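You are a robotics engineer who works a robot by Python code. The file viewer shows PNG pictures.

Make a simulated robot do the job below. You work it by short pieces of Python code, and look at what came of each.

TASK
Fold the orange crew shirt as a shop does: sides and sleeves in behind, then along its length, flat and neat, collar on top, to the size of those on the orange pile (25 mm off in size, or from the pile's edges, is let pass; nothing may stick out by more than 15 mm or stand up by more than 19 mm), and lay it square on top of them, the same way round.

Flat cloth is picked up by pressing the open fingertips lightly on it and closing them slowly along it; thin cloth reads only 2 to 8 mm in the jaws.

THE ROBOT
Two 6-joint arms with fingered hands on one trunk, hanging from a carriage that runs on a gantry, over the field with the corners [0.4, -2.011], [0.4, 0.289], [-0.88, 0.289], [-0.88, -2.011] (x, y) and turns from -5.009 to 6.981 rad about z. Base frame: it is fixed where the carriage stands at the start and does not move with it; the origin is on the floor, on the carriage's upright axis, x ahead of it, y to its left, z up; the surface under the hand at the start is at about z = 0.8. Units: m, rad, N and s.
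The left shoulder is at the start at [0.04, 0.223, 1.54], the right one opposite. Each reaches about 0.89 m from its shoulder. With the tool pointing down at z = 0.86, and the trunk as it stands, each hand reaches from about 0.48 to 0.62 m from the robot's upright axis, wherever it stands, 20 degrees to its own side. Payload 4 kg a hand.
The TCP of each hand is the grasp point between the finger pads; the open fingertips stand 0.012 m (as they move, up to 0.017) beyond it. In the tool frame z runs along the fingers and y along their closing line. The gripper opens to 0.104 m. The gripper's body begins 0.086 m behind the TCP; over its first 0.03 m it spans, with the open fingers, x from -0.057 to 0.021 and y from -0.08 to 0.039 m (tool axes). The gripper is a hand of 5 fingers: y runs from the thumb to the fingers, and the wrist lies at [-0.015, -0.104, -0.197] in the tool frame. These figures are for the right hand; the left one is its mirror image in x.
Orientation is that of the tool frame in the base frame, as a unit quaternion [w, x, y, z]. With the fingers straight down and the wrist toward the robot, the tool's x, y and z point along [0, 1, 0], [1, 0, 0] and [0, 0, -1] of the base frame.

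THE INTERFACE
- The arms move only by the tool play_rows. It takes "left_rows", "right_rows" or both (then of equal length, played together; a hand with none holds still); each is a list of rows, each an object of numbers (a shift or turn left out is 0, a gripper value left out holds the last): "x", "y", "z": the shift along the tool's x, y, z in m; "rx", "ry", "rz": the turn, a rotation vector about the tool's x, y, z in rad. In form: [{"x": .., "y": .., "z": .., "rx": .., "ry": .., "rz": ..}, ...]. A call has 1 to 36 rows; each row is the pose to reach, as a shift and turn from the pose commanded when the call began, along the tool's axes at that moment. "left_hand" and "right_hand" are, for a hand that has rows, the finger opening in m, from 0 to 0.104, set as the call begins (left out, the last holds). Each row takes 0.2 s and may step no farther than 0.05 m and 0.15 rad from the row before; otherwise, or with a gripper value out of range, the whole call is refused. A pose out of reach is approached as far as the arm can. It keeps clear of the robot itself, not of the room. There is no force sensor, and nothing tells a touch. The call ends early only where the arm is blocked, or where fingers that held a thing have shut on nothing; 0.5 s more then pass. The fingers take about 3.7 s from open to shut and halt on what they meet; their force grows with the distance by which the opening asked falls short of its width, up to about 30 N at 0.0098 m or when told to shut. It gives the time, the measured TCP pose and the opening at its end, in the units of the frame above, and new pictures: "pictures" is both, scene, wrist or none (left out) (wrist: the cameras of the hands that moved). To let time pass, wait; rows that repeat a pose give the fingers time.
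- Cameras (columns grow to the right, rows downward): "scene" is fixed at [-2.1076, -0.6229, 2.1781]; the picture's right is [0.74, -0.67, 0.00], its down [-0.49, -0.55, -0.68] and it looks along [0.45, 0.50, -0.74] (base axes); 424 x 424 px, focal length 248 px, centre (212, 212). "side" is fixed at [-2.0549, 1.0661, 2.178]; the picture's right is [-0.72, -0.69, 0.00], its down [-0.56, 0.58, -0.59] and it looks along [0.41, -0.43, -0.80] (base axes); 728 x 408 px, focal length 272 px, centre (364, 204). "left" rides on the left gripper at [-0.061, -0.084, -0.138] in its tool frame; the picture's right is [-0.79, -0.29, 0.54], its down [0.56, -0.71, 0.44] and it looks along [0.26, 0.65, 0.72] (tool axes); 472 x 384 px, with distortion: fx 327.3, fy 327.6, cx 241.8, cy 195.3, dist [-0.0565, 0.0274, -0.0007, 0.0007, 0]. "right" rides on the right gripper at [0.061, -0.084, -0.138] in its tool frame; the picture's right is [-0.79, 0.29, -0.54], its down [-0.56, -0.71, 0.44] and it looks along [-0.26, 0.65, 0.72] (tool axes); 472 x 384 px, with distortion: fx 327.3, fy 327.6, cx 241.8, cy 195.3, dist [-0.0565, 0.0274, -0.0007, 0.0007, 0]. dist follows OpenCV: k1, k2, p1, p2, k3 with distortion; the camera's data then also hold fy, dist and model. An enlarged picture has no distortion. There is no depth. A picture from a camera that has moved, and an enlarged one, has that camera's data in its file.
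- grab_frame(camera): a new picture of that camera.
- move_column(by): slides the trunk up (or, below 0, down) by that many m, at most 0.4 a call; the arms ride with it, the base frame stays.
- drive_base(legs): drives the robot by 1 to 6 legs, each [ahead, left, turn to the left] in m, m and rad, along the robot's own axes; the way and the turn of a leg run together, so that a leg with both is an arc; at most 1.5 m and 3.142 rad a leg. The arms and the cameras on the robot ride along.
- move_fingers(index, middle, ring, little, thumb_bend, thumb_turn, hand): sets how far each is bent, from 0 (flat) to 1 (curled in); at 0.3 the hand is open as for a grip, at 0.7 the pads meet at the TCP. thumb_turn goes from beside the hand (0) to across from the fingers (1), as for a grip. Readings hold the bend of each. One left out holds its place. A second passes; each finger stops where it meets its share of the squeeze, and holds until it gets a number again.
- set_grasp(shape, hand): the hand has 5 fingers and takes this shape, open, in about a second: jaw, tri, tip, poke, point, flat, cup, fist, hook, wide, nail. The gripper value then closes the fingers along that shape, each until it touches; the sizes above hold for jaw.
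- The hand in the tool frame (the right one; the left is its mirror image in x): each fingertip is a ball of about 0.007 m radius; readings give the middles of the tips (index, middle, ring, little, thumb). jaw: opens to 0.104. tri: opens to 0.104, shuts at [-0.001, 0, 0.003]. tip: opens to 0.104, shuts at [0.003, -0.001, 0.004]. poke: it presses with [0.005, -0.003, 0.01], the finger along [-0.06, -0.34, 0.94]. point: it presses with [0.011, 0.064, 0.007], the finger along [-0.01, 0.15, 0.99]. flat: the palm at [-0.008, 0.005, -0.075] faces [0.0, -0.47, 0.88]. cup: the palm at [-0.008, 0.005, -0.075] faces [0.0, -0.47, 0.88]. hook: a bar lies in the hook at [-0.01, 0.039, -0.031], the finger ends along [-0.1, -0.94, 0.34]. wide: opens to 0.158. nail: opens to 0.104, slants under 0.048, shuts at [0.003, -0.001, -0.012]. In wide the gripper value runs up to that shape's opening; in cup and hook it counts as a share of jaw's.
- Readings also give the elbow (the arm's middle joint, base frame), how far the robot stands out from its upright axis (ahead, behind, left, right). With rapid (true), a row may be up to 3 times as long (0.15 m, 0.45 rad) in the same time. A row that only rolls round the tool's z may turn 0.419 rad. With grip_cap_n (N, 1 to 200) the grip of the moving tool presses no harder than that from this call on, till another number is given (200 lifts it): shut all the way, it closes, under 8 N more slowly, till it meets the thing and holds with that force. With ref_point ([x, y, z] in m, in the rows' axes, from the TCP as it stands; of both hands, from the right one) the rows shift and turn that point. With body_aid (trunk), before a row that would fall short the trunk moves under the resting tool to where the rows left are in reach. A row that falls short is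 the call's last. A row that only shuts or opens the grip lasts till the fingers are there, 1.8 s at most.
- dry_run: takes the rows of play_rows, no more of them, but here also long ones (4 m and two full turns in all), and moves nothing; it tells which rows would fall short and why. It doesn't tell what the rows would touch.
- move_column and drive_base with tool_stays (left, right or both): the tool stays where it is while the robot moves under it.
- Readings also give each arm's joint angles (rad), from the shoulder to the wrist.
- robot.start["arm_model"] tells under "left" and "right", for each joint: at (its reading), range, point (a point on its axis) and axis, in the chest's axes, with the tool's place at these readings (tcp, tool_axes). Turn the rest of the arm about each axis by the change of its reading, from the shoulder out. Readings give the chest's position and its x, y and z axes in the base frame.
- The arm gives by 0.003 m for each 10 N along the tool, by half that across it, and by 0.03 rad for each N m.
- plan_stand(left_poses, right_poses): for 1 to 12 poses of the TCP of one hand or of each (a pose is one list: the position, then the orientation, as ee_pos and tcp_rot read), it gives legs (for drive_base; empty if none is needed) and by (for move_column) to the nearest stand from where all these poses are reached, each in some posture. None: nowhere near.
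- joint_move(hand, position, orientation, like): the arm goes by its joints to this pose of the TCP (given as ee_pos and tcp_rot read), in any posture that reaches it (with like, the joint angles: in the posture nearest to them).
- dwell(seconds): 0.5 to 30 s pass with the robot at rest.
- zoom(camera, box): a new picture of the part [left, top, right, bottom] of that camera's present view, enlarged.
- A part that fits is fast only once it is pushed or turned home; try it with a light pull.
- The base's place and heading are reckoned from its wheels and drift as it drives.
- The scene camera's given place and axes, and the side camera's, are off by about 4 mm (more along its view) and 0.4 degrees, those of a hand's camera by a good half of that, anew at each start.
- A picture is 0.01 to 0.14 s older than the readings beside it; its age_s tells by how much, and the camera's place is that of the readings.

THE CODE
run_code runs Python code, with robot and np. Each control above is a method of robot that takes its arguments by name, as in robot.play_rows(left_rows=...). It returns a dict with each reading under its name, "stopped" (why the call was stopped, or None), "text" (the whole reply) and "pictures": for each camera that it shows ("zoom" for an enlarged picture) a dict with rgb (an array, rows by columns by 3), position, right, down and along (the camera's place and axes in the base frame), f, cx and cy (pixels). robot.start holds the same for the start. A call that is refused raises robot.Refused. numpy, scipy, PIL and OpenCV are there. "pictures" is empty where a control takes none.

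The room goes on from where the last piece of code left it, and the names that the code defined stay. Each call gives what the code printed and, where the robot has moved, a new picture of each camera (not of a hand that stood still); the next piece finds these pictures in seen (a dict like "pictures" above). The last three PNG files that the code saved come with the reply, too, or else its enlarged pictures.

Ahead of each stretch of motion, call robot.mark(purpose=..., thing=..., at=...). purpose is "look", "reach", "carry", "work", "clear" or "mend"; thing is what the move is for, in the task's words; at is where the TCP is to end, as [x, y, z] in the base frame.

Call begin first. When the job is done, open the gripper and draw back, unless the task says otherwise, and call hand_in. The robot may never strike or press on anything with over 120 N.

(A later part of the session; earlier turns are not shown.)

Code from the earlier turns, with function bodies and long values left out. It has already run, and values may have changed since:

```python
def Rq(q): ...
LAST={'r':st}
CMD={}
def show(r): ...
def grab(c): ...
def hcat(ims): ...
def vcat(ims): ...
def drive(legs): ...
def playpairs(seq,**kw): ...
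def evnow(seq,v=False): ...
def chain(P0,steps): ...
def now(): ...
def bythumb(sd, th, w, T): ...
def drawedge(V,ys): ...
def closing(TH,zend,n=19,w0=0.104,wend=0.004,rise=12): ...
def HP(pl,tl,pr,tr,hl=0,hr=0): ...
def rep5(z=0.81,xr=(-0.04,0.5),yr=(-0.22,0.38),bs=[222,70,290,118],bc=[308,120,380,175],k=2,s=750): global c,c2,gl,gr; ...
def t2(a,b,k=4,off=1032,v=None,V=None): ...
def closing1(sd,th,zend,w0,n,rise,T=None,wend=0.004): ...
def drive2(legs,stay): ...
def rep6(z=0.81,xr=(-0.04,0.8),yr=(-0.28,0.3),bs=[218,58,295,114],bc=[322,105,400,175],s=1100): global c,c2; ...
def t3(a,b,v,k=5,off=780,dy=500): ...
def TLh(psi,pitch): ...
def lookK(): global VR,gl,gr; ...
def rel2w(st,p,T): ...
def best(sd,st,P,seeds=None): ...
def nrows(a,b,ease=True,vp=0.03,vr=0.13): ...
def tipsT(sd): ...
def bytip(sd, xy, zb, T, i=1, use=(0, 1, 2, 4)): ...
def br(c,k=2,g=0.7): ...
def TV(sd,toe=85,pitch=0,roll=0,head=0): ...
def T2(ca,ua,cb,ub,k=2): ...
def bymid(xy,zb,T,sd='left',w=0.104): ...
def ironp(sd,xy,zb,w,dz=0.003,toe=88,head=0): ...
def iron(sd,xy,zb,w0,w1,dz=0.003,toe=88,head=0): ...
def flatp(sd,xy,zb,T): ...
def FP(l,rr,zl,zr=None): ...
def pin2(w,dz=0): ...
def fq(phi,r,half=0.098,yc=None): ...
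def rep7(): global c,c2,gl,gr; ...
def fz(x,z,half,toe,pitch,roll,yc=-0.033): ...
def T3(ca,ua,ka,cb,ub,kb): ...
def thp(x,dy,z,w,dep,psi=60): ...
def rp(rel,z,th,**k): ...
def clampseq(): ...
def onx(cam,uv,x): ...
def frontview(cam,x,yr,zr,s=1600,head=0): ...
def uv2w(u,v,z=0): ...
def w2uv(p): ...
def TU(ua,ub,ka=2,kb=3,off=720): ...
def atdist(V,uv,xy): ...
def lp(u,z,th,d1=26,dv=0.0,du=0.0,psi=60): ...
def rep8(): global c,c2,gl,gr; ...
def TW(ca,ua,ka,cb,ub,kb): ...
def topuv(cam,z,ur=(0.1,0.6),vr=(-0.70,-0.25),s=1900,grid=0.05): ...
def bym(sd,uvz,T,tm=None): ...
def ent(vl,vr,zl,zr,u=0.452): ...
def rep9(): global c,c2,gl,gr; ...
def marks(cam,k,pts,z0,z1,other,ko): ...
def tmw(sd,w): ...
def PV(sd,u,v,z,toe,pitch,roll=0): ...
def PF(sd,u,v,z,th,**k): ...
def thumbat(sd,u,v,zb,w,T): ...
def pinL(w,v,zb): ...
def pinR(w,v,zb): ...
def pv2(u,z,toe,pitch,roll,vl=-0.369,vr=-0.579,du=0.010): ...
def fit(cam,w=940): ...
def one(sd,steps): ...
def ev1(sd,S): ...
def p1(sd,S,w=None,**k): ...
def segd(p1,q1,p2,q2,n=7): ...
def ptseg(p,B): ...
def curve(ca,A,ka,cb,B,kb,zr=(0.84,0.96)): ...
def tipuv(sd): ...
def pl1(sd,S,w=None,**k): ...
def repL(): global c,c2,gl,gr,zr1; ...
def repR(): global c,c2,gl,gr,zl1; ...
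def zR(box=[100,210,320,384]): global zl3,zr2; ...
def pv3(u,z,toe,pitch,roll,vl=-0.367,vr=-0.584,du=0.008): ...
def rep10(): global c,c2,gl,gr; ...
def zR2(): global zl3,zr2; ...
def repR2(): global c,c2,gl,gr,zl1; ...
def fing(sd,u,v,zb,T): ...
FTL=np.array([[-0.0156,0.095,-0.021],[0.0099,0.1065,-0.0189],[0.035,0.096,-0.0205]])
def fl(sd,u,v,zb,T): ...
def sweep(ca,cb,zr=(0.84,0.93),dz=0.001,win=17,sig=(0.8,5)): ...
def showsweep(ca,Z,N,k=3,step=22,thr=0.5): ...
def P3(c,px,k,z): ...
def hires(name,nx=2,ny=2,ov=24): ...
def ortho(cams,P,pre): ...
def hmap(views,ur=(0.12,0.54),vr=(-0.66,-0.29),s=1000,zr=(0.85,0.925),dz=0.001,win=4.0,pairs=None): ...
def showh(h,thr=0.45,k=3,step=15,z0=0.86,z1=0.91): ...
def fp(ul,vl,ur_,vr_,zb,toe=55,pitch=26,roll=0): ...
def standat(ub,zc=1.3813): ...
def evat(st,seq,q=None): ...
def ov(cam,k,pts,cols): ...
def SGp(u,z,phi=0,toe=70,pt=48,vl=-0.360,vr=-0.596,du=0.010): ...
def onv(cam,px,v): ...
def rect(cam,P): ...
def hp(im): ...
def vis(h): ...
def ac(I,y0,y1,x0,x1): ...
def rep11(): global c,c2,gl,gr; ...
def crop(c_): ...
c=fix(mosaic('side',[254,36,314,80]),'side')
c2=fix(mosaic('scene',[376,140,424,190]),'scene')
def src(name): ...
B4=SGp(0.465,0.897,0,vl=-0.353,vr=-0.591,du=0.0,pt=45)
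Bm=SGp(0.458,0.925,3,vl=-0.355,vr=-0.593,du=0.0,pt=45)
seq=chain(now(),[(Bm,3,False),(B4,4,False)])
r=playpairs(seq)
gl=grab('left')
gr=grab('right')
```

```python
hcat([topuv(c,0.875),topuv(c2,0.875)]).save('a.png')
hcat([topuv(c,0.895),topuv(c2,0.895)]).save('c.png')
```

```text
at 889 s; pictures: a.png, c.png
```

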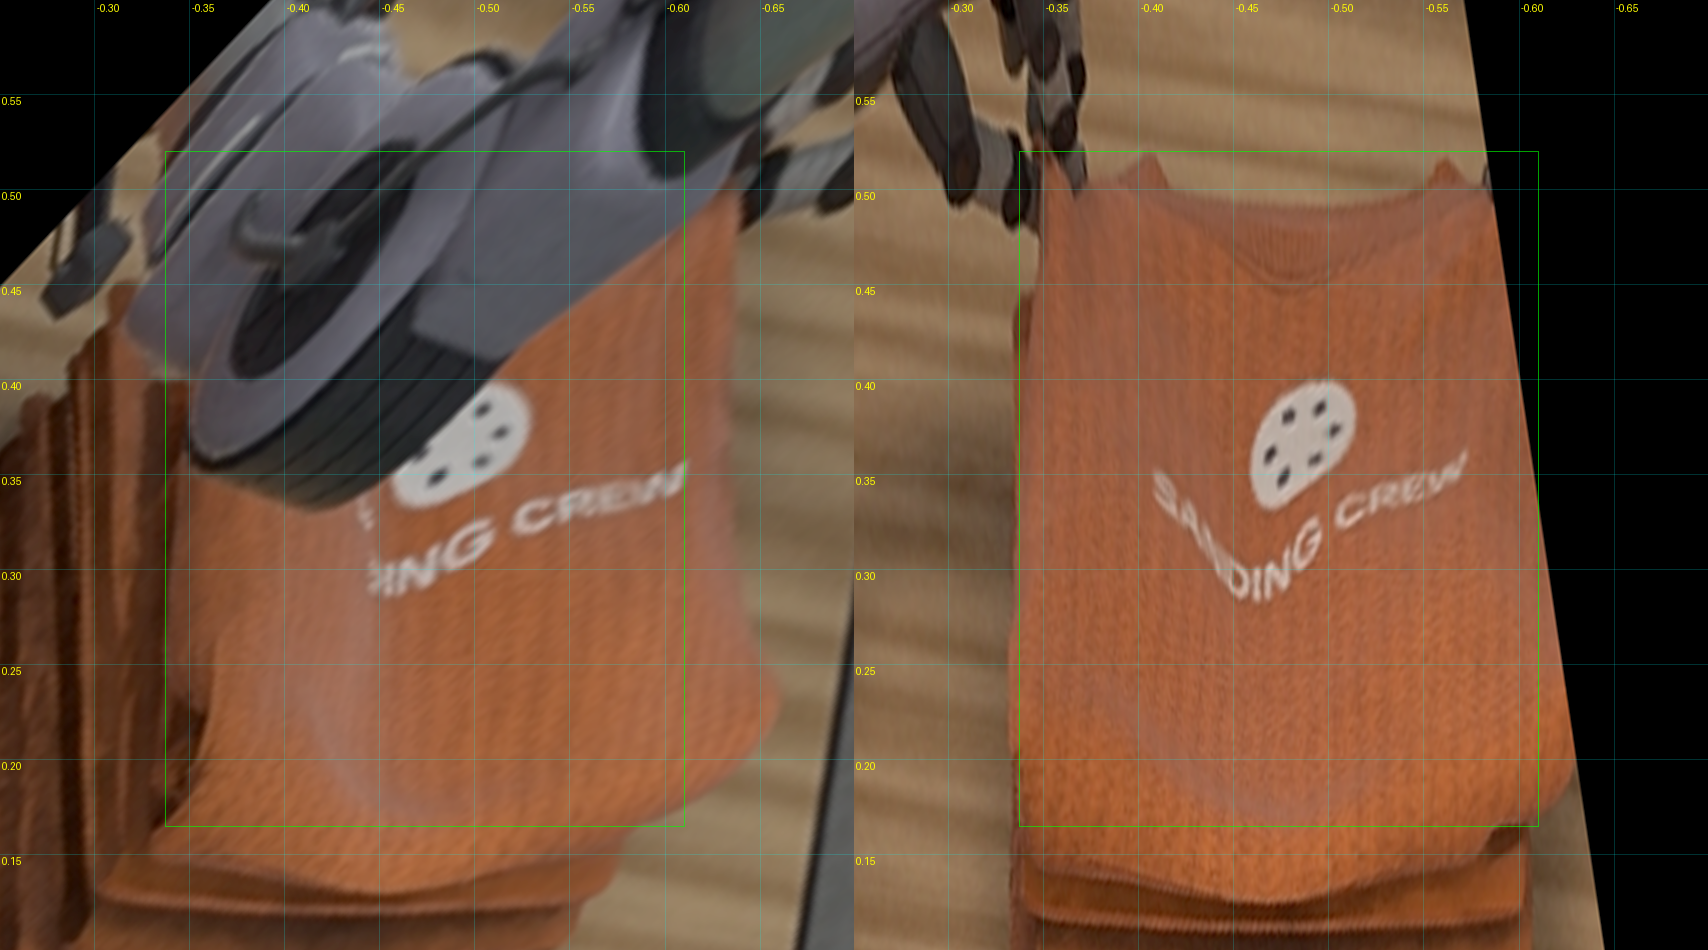

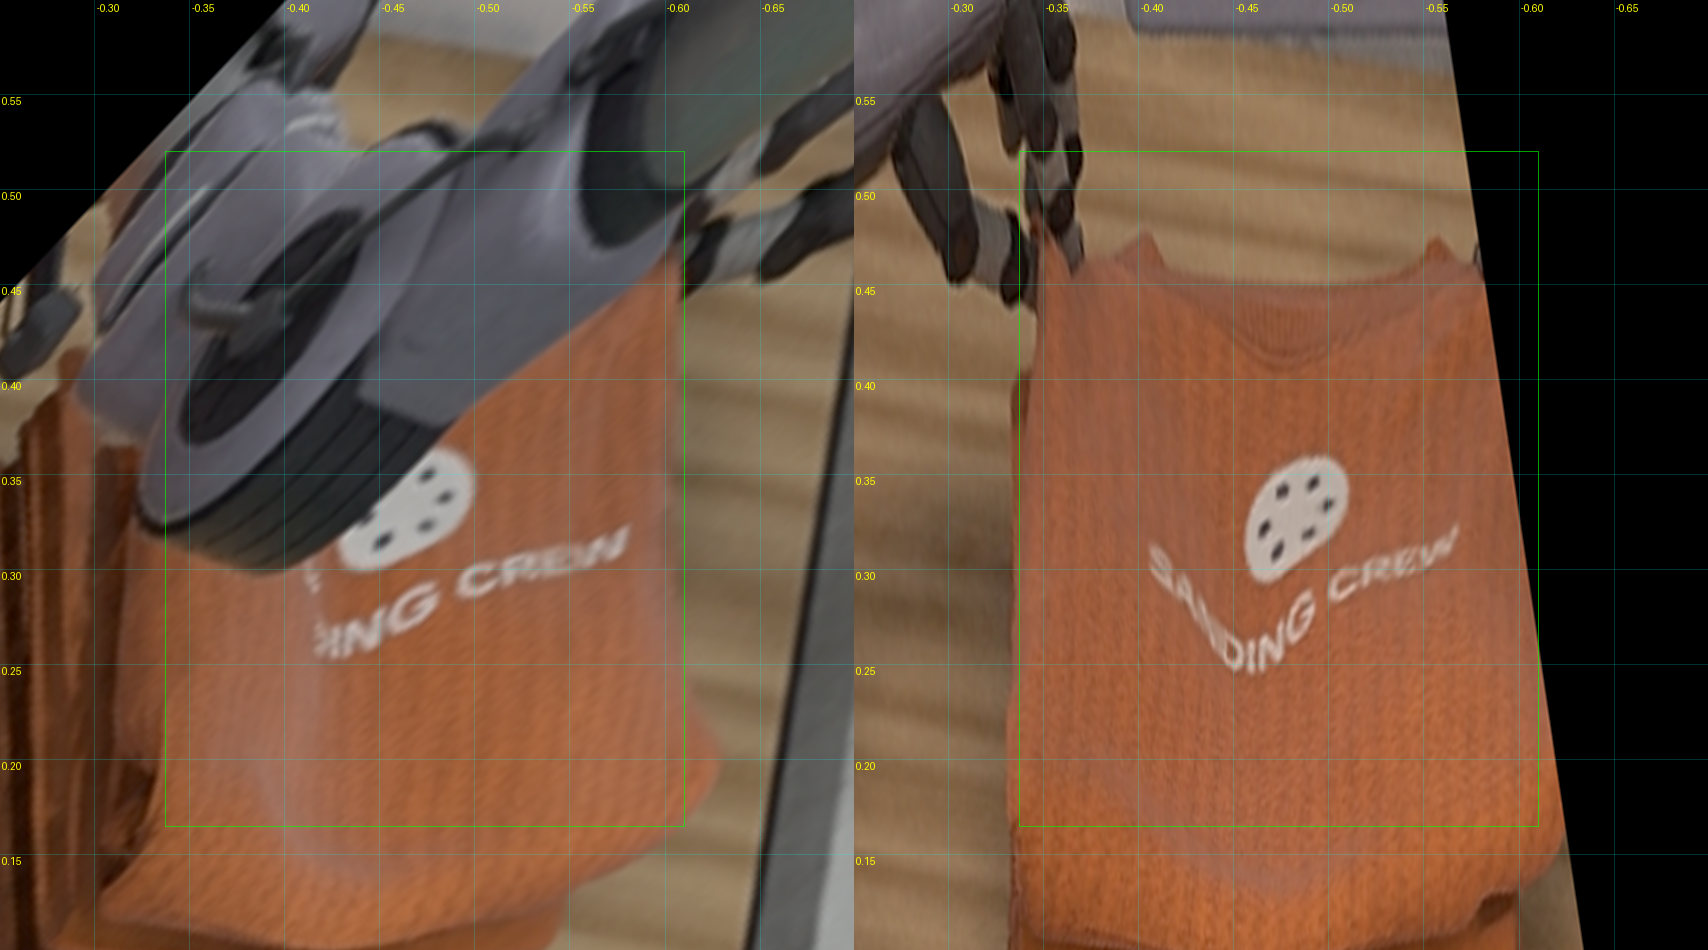

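```python
C1=SGp(0.465,0.900,0,vl=-0.349,vr=-0.595,du=0.0,pt=45)
C2=SGp(0.465,0.912,0,vl=-0.320,vr=-0.624,du=0.0,pt=43)
C3=SGp(0.462,0.95,0,toe=76,vl=-0.310,vr=-0.634,du=0.0,pt=30)
seq=chain(now(),[(C1,7,False),(C2,4,False),(C3,3,False)])
evnow(seq)
robot.mark(purpose='clear',thing='orange crew shirt',at=[float(x) for x in C3[1][0]])
r=playpairs(seq,lh=0.045,rh=0.045)
rep11()
gl=grab('left');gr=grab('right')
hcat([br(gl,2),br(gr,2)]).save('a.png')
```

```text
err 0.0001 margin 0.39 sv 0.082 clear 0.156
t 892.9 stopped None chest [0.0105, -0.4784, 1.3813] base [0.0067, -0.4792, 0.157]
  left [ 0.5068 -0.2294  0.9499] dev [-0.   0.1 -0.1] rot [-0.     0.003  0.006] w 0.0442 bend [0.53, 0.52, 0.53, 0.53, 0.54, 1.0] tipz [0.9536 0.9549 0.9579 0.9677 0.9246]
  right [ 0.5601 -0.5488  0.9496] dev [-0.2  0.3 -0.4] rot [ 0.001  0.001 -0.002] w 0.0458 bend [0.52, 0.53, 0.53, 0.53, 0.52, 1.0] tipz [0.9539 0.9541 0.9573 0.9675 0.9252]
at 893 s; pictures: scene, right, left, side, b.png, a.png
```

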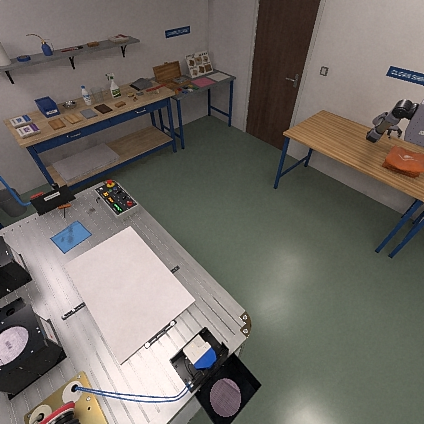

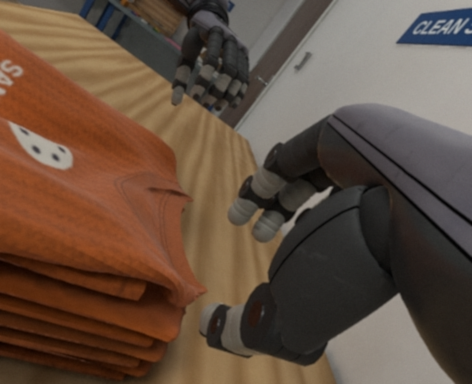

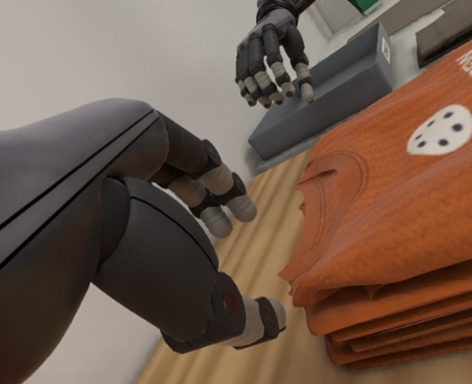

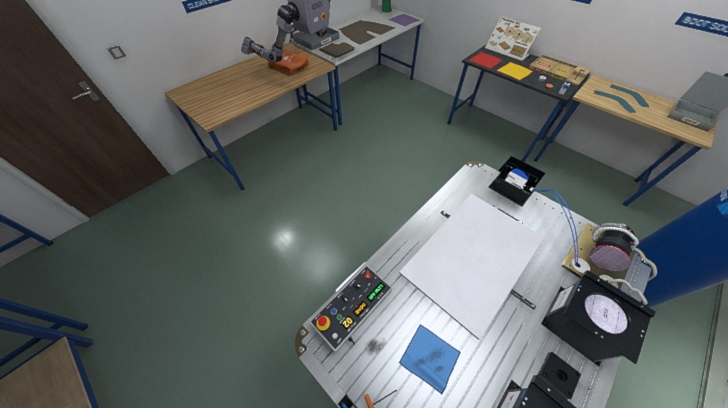

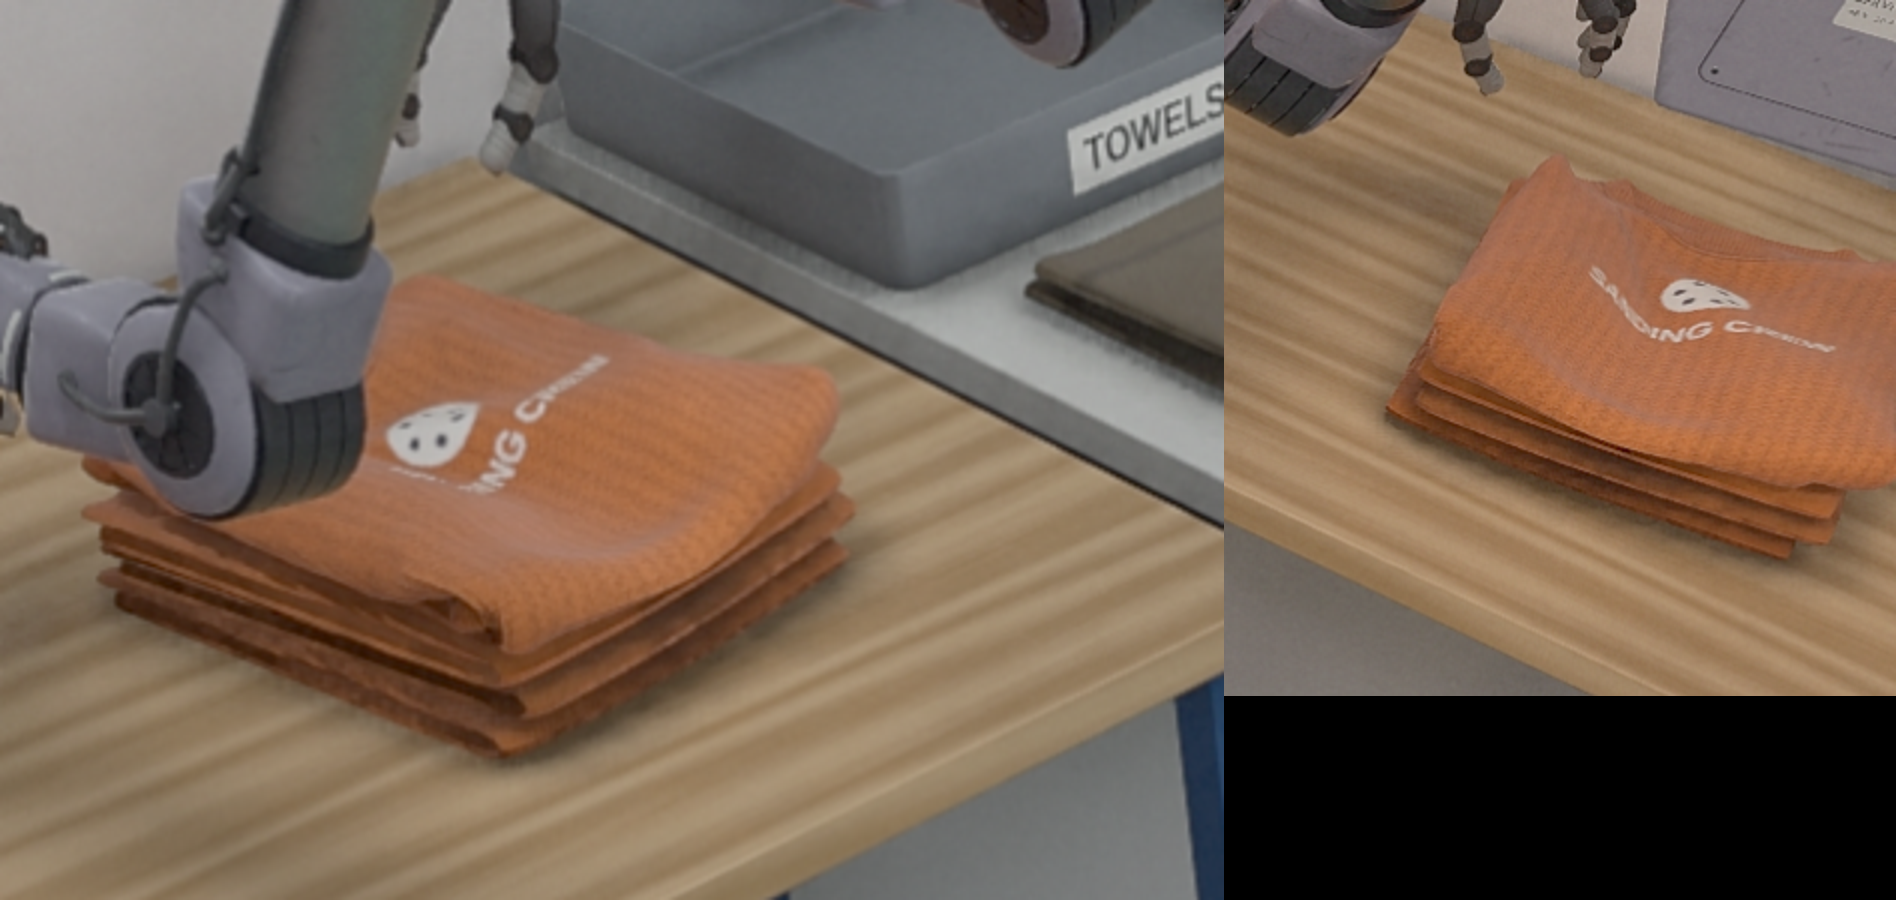

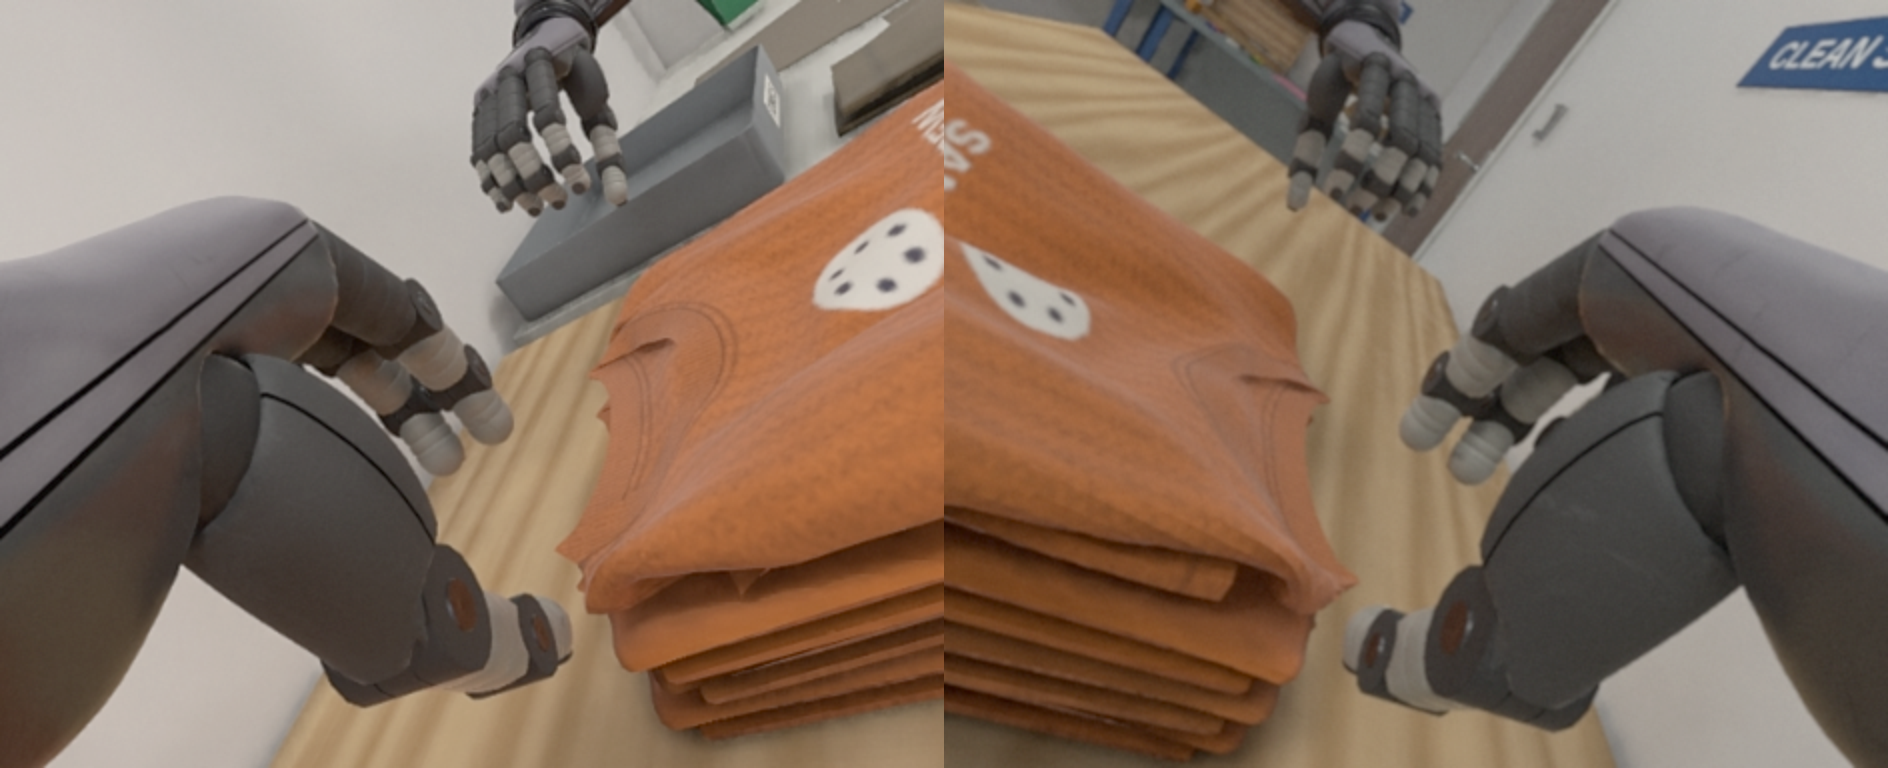

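```python
def LK(u,z=0.99,vl=-0.330,vr=-0.617,toe=85,pitch=8):return (PV('left',u,vl,z,toe,pitch),PV('right',u,vr,z,toe,pitch))
K1=LK(0.44);K2=LK(0.39)
seq=chain(now(),[(K1,5,True),(K2,3,True)]);evnow(seq)
for ub in (-0.069,-0.15,-0.2,-0.25,-0.3):
    try:
        print(ub)
        evat(standat(ub),[fp(0.22,-0.39,0.22,-0.56,0.865)],(LAST['r']['left_joint angles'],LAST['r']['right_joint angles']))
    except Exception as e:print(e)
src('evat');src('standat');src('drive');src('drive2');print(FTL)
```

```text
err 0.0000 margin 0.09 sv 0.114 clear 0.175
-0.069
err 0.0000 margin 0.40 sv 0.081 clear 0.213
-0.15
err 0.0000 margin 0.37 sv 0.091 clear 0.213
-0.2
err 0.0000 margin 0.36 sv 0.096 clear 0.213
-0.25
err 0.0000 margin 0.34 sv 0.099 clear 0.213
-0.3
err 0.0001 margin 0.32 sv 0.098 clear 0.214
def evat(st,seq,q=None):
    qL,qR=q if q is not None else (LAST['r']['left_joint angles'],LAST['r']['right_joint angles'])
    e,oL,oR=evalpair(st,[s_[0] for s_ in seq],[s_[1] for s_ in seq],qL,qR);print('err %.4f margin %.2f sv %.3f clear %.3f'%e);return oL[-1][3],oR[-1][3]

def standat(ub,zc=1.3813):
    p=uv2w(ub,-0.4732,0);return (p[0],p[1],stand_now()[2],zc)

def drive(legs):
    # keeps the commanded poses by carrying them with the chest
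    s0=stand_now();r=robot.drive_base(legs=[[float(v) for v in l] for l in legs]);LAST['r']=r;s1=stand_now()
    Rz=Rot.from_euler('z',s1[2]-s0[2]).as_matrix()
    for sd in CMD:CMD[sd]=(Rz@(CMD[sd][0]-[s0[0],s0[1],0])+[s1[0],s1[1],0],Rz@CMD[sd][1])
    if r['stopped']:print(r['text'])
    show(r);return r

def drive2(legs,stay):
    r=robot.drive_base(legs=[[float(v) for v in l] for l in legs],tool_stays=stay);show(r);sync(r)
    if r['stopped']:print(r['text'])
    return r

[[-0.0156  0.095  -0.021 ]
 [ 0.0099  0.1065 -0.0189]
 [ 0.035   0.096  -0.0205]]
at 893 s; pictures: none, as the robot has not moved
```

```python
robot.mark(purpose='look',thing='orange crew shirt',at=[float(x) for x in K2[1][0]])
for sd in('left','right'):
    r=robot.set_grasp(shape='flat',hand=sd);LAST['r']=r
r=playpairs(chain(now(),[(K1,6,True)]))
VL1=hires('left');VR1=hires('right');g1=(grab('left'),grab('right'))
r=playpairs(chain(now(),[(K2,3,True)]))
VL2=hires('left');VR2=hires('right');g2=(grab('left'),grab('right'))
vcat([hcat([br(g1[0],2),br(g1[1],2)]),hcat([br(g2[0],2),br(g2[1],2)])]).save('a.png')
h=hmap([VL1,VL2,VR1,VR2],(0.14,0.54),(-0.66,-0.29),zr=(0.85,0.94),pairs=[(0,1),(2,3)])
showh(h,z0=0.86,z1=0.93).save('b.png')
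```

```text
t 896.4 stopped None chest [0.0105, -0.4784, 1.3813] base [0.0067, -0.4792, 0.157]
  left [ 0.4885 -0.2533  0.9901] dev [ 0.1 -0.4  0.1] rot [-0.002 -0.     0.002] w 0.0959 bend [0.01, 0.0, 0.0, 0.0, 0.7, 0.0] tipz [1.0212 1.0164 1.0203 1.0296 1.0381]
  right [ 0.5362 -0.5358  0.9905] dev [0.4 0.1 0.5] rot [ 0.003 -0.003 -0.003] w 0.0959 bend [0.0, 0.0, 0.0, 0.0, 0.7, 0.01] tipz [1.022  1.0181 1.0206 1.0299 1.0383]
t 897.6 stopped None chest [0.0109, -0.4783, 1.3814] base [0.0068, -0.4792, 0.157]
  left [ 0.4398 -0.2618  0.9903] dev [ 0.7 -0.7  0.3] rot [-0.004  0.001  0.002] w 0.0959 bend [0.01, 0.0, 0.0, 0.0, 0.7, 0.0] tipz [1.0216 1.0168 1.0206 1.0298 1.0385]
  right [ 0.4872 -0.5441  0.9904] dev [0.7 0.1 0.4] rot [ 0.003 -0.003 -0.003] w 0.0959 bend [0.0, 0.0, 0.0, 0.0, 0.7, 0.01] tipz [1.0219 1.018  1.0205 1.0298 1.0382]
at 898 s; pictures: scene, right, left, side, a.png, b.png
```

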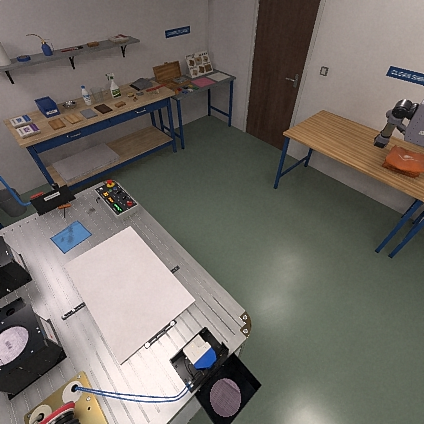

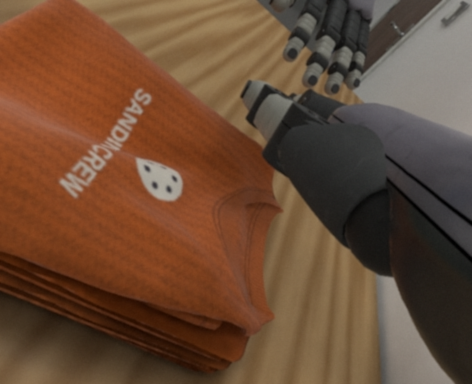

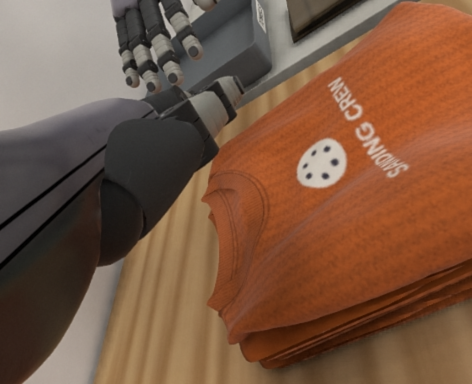

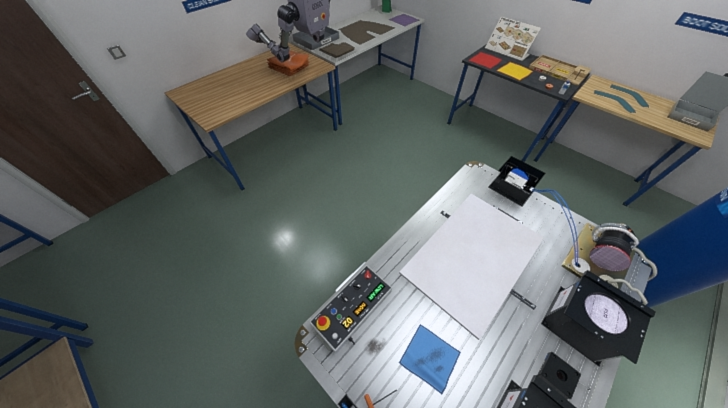

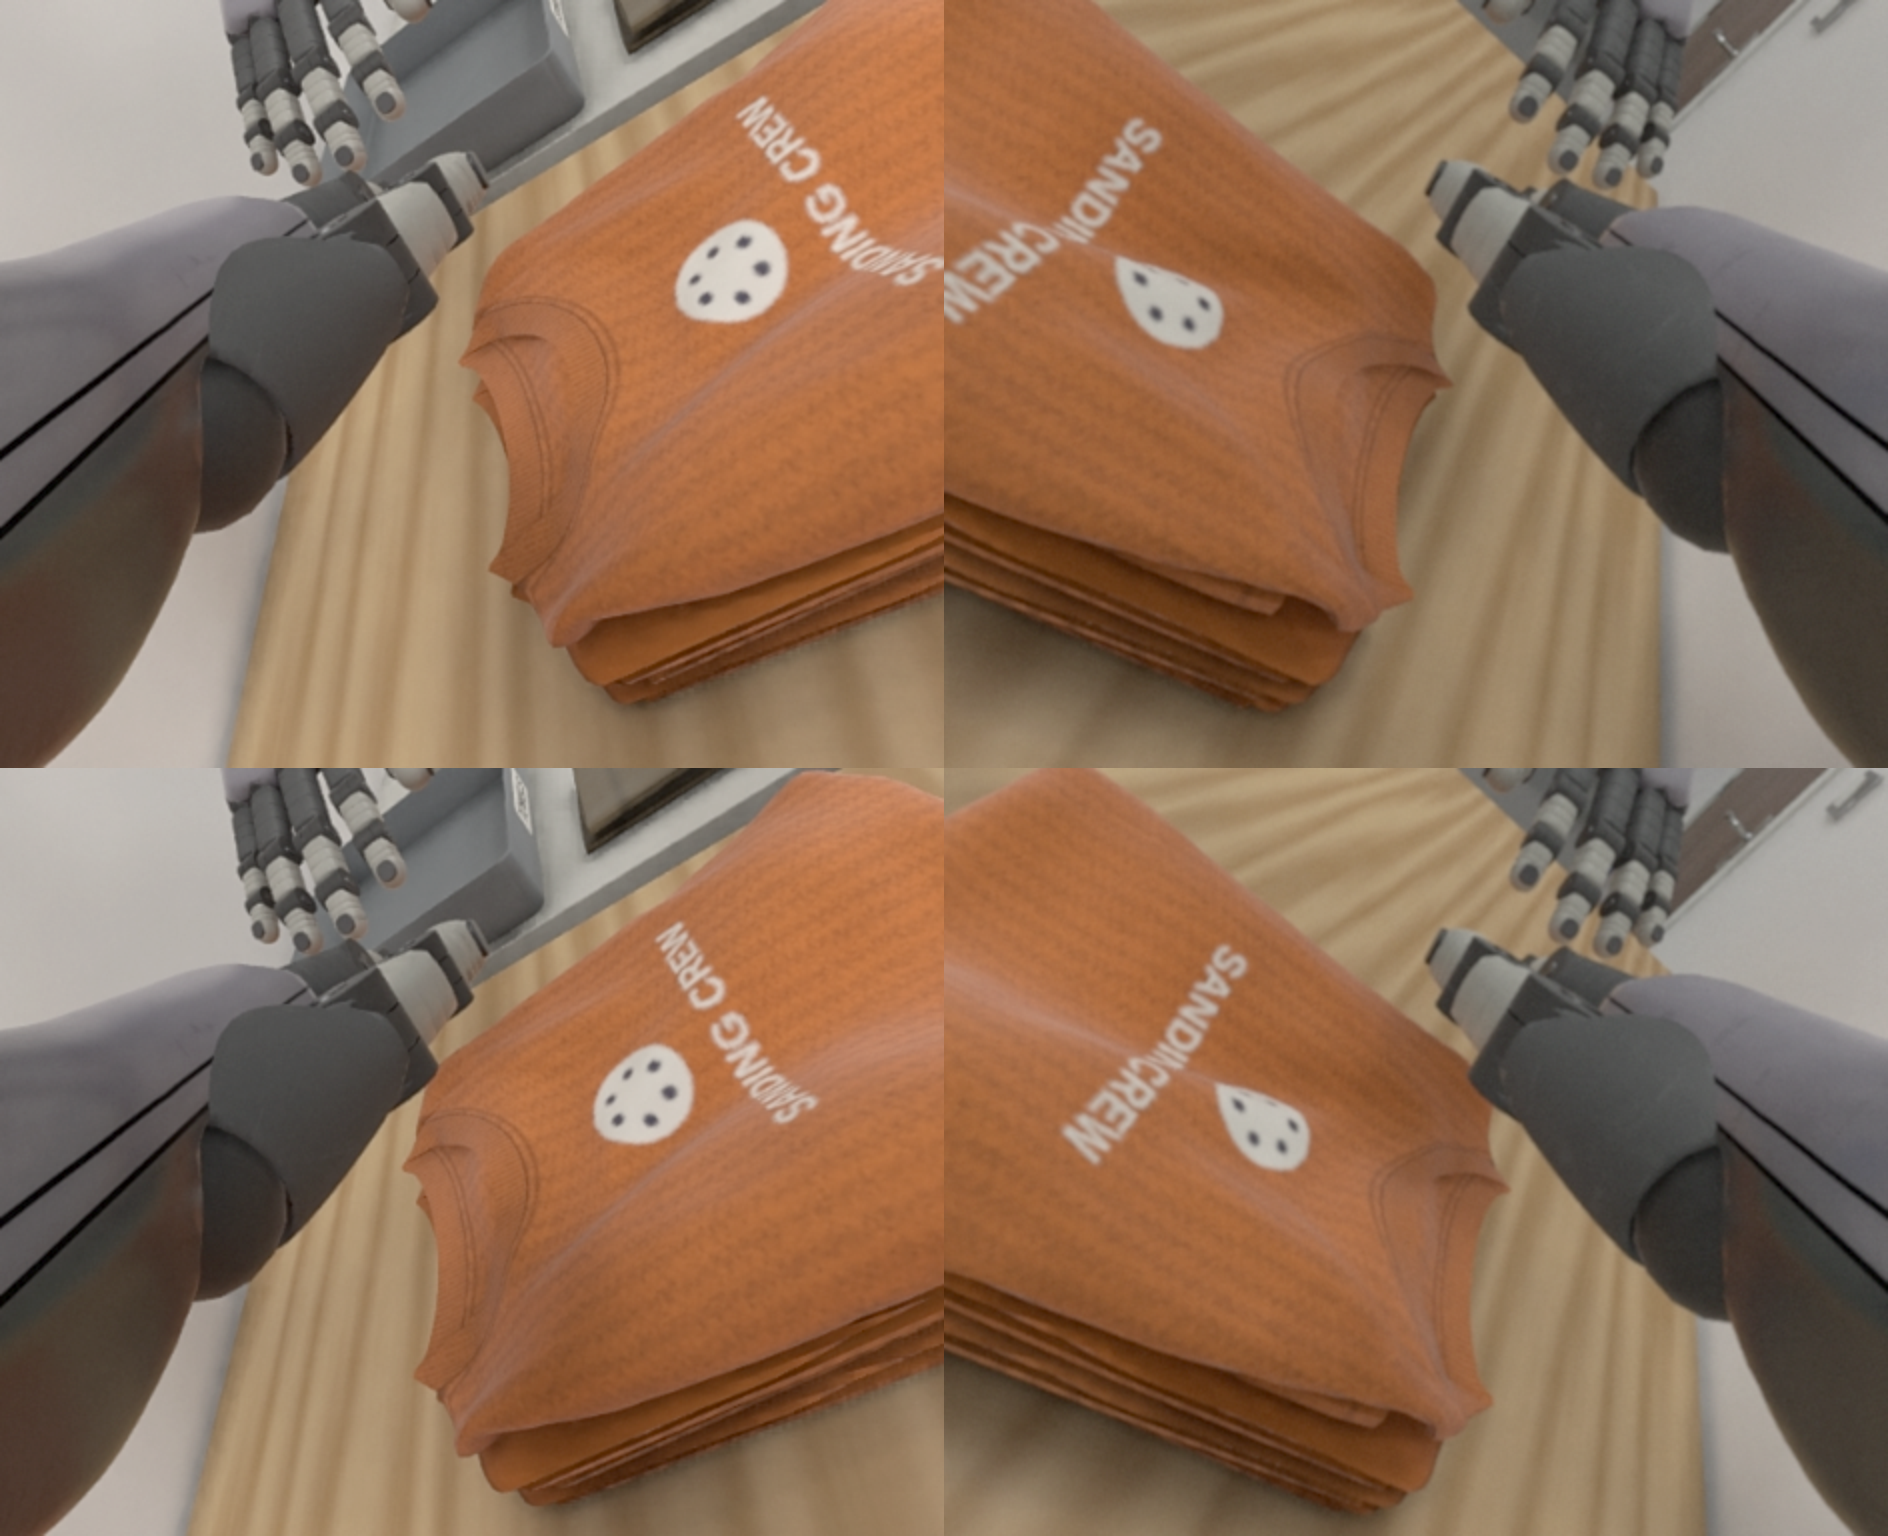

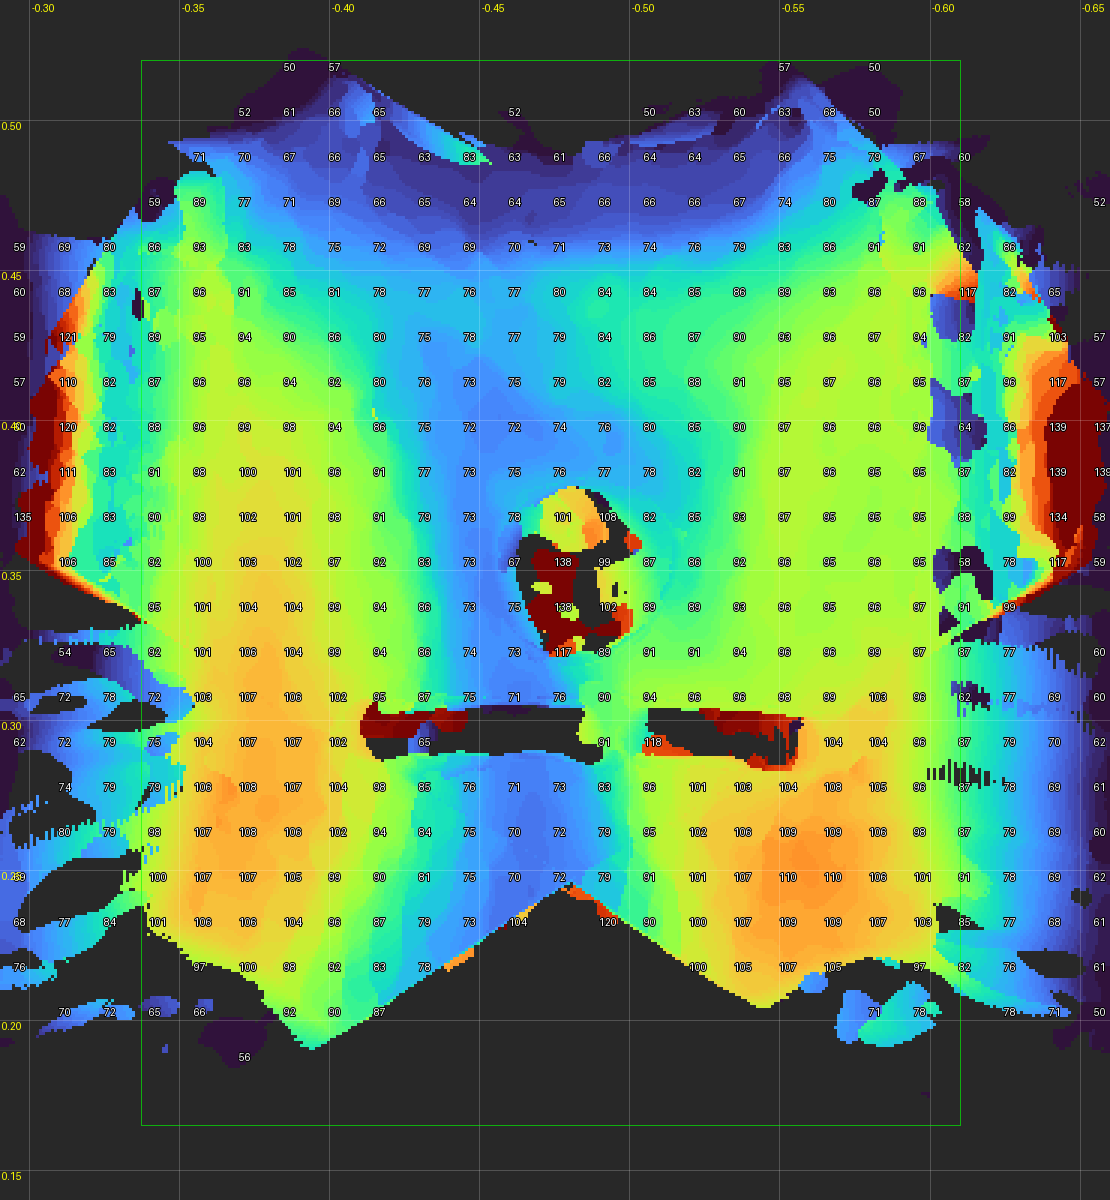

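```python
robot.mark(purpose='look',thing='orange crew shirt',at=[float(x) for x in uv2w(0.22,-0.617,0.99)])
r=drive([[-0.12,0,0]])
VL3=hires('left');VR3=hires('right');g3=(grab('left'),grab('right'))
r=drive([[-0.05,0,0]])
VL4=hires('left');VR4=hires('right');g4=(grab('left'),grab('right'))
vcat([hcat([br(g3[0],2),br(g3[1],2)]),hcat([br(g4[0],2),br(g4[1],2)])]).save('a.png')
h=hmap([VL1,VL2,VR1,VR2,VL3,VL4,VR3,VR4],(0.13,0.54),(-0.66,-0.29),zr=(0.85,0.94),pairs=[(0,1),(2,3),(4,5),(6,7),(1,4),(3,6)])
showh(h,z0=0.86,z1=0.93).save('b.png')
```

```text
t 899.1 stopped None chest [-0.1089, -0.4981, 1.3813] base [-0.1065, -0.4983, 0.166]
  left [ 0.3197 -0.2811  0.9897] dev [ 0.4 -0.2 -0.3] rot [-0.004  0.001  0.002] w 0.0959 bend [0.01, 0.0, 0.0, 0.0, 0.7, 0.0] tipz [1.021  1.0162 1.02   1.0292 1.0379]
  right [ 0.3674 -0.5641  0.9902] dev [ 0.7 -0.1  0.2] rot [ 0.003 -0.003 -0.003] w 0.0959 bend [0.0, 0.0, 0.0, 0.0, 0.7, 0.01] tipz [1.0217 1.0178 1.0203 1.0296 1.038 ]
t 900.5 stopped None chest [-0.1575, -0.5062, 1.3814] base [-0.1563, -0.5072, 0.164]
  left [ 0.2713 -0.2891  0.99  ] dev [ 0.6 -0.1  0. ] rot [-0.004  0.001  0.002] w 0.0959 bend [0.01, 0.0, 0.0, 0.0, 0.7, 0.0] tipz [1.0213 1.0165 1.0203 1.0295 1.0382]
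  right [ 0.319  -0.572   0.9904] dev [0.9 0.1 0.4] rot [ 0.003 -0.003 -0.003] w 0.0959 bend [0.0, 0.0, 0.0, 0.0, 0.7, 0.01] tipz [1.0219 1.018  1.0205 1.0298 1.0382]
at 901 s; pictures: scene, right, left, side, a.png, b.png
```

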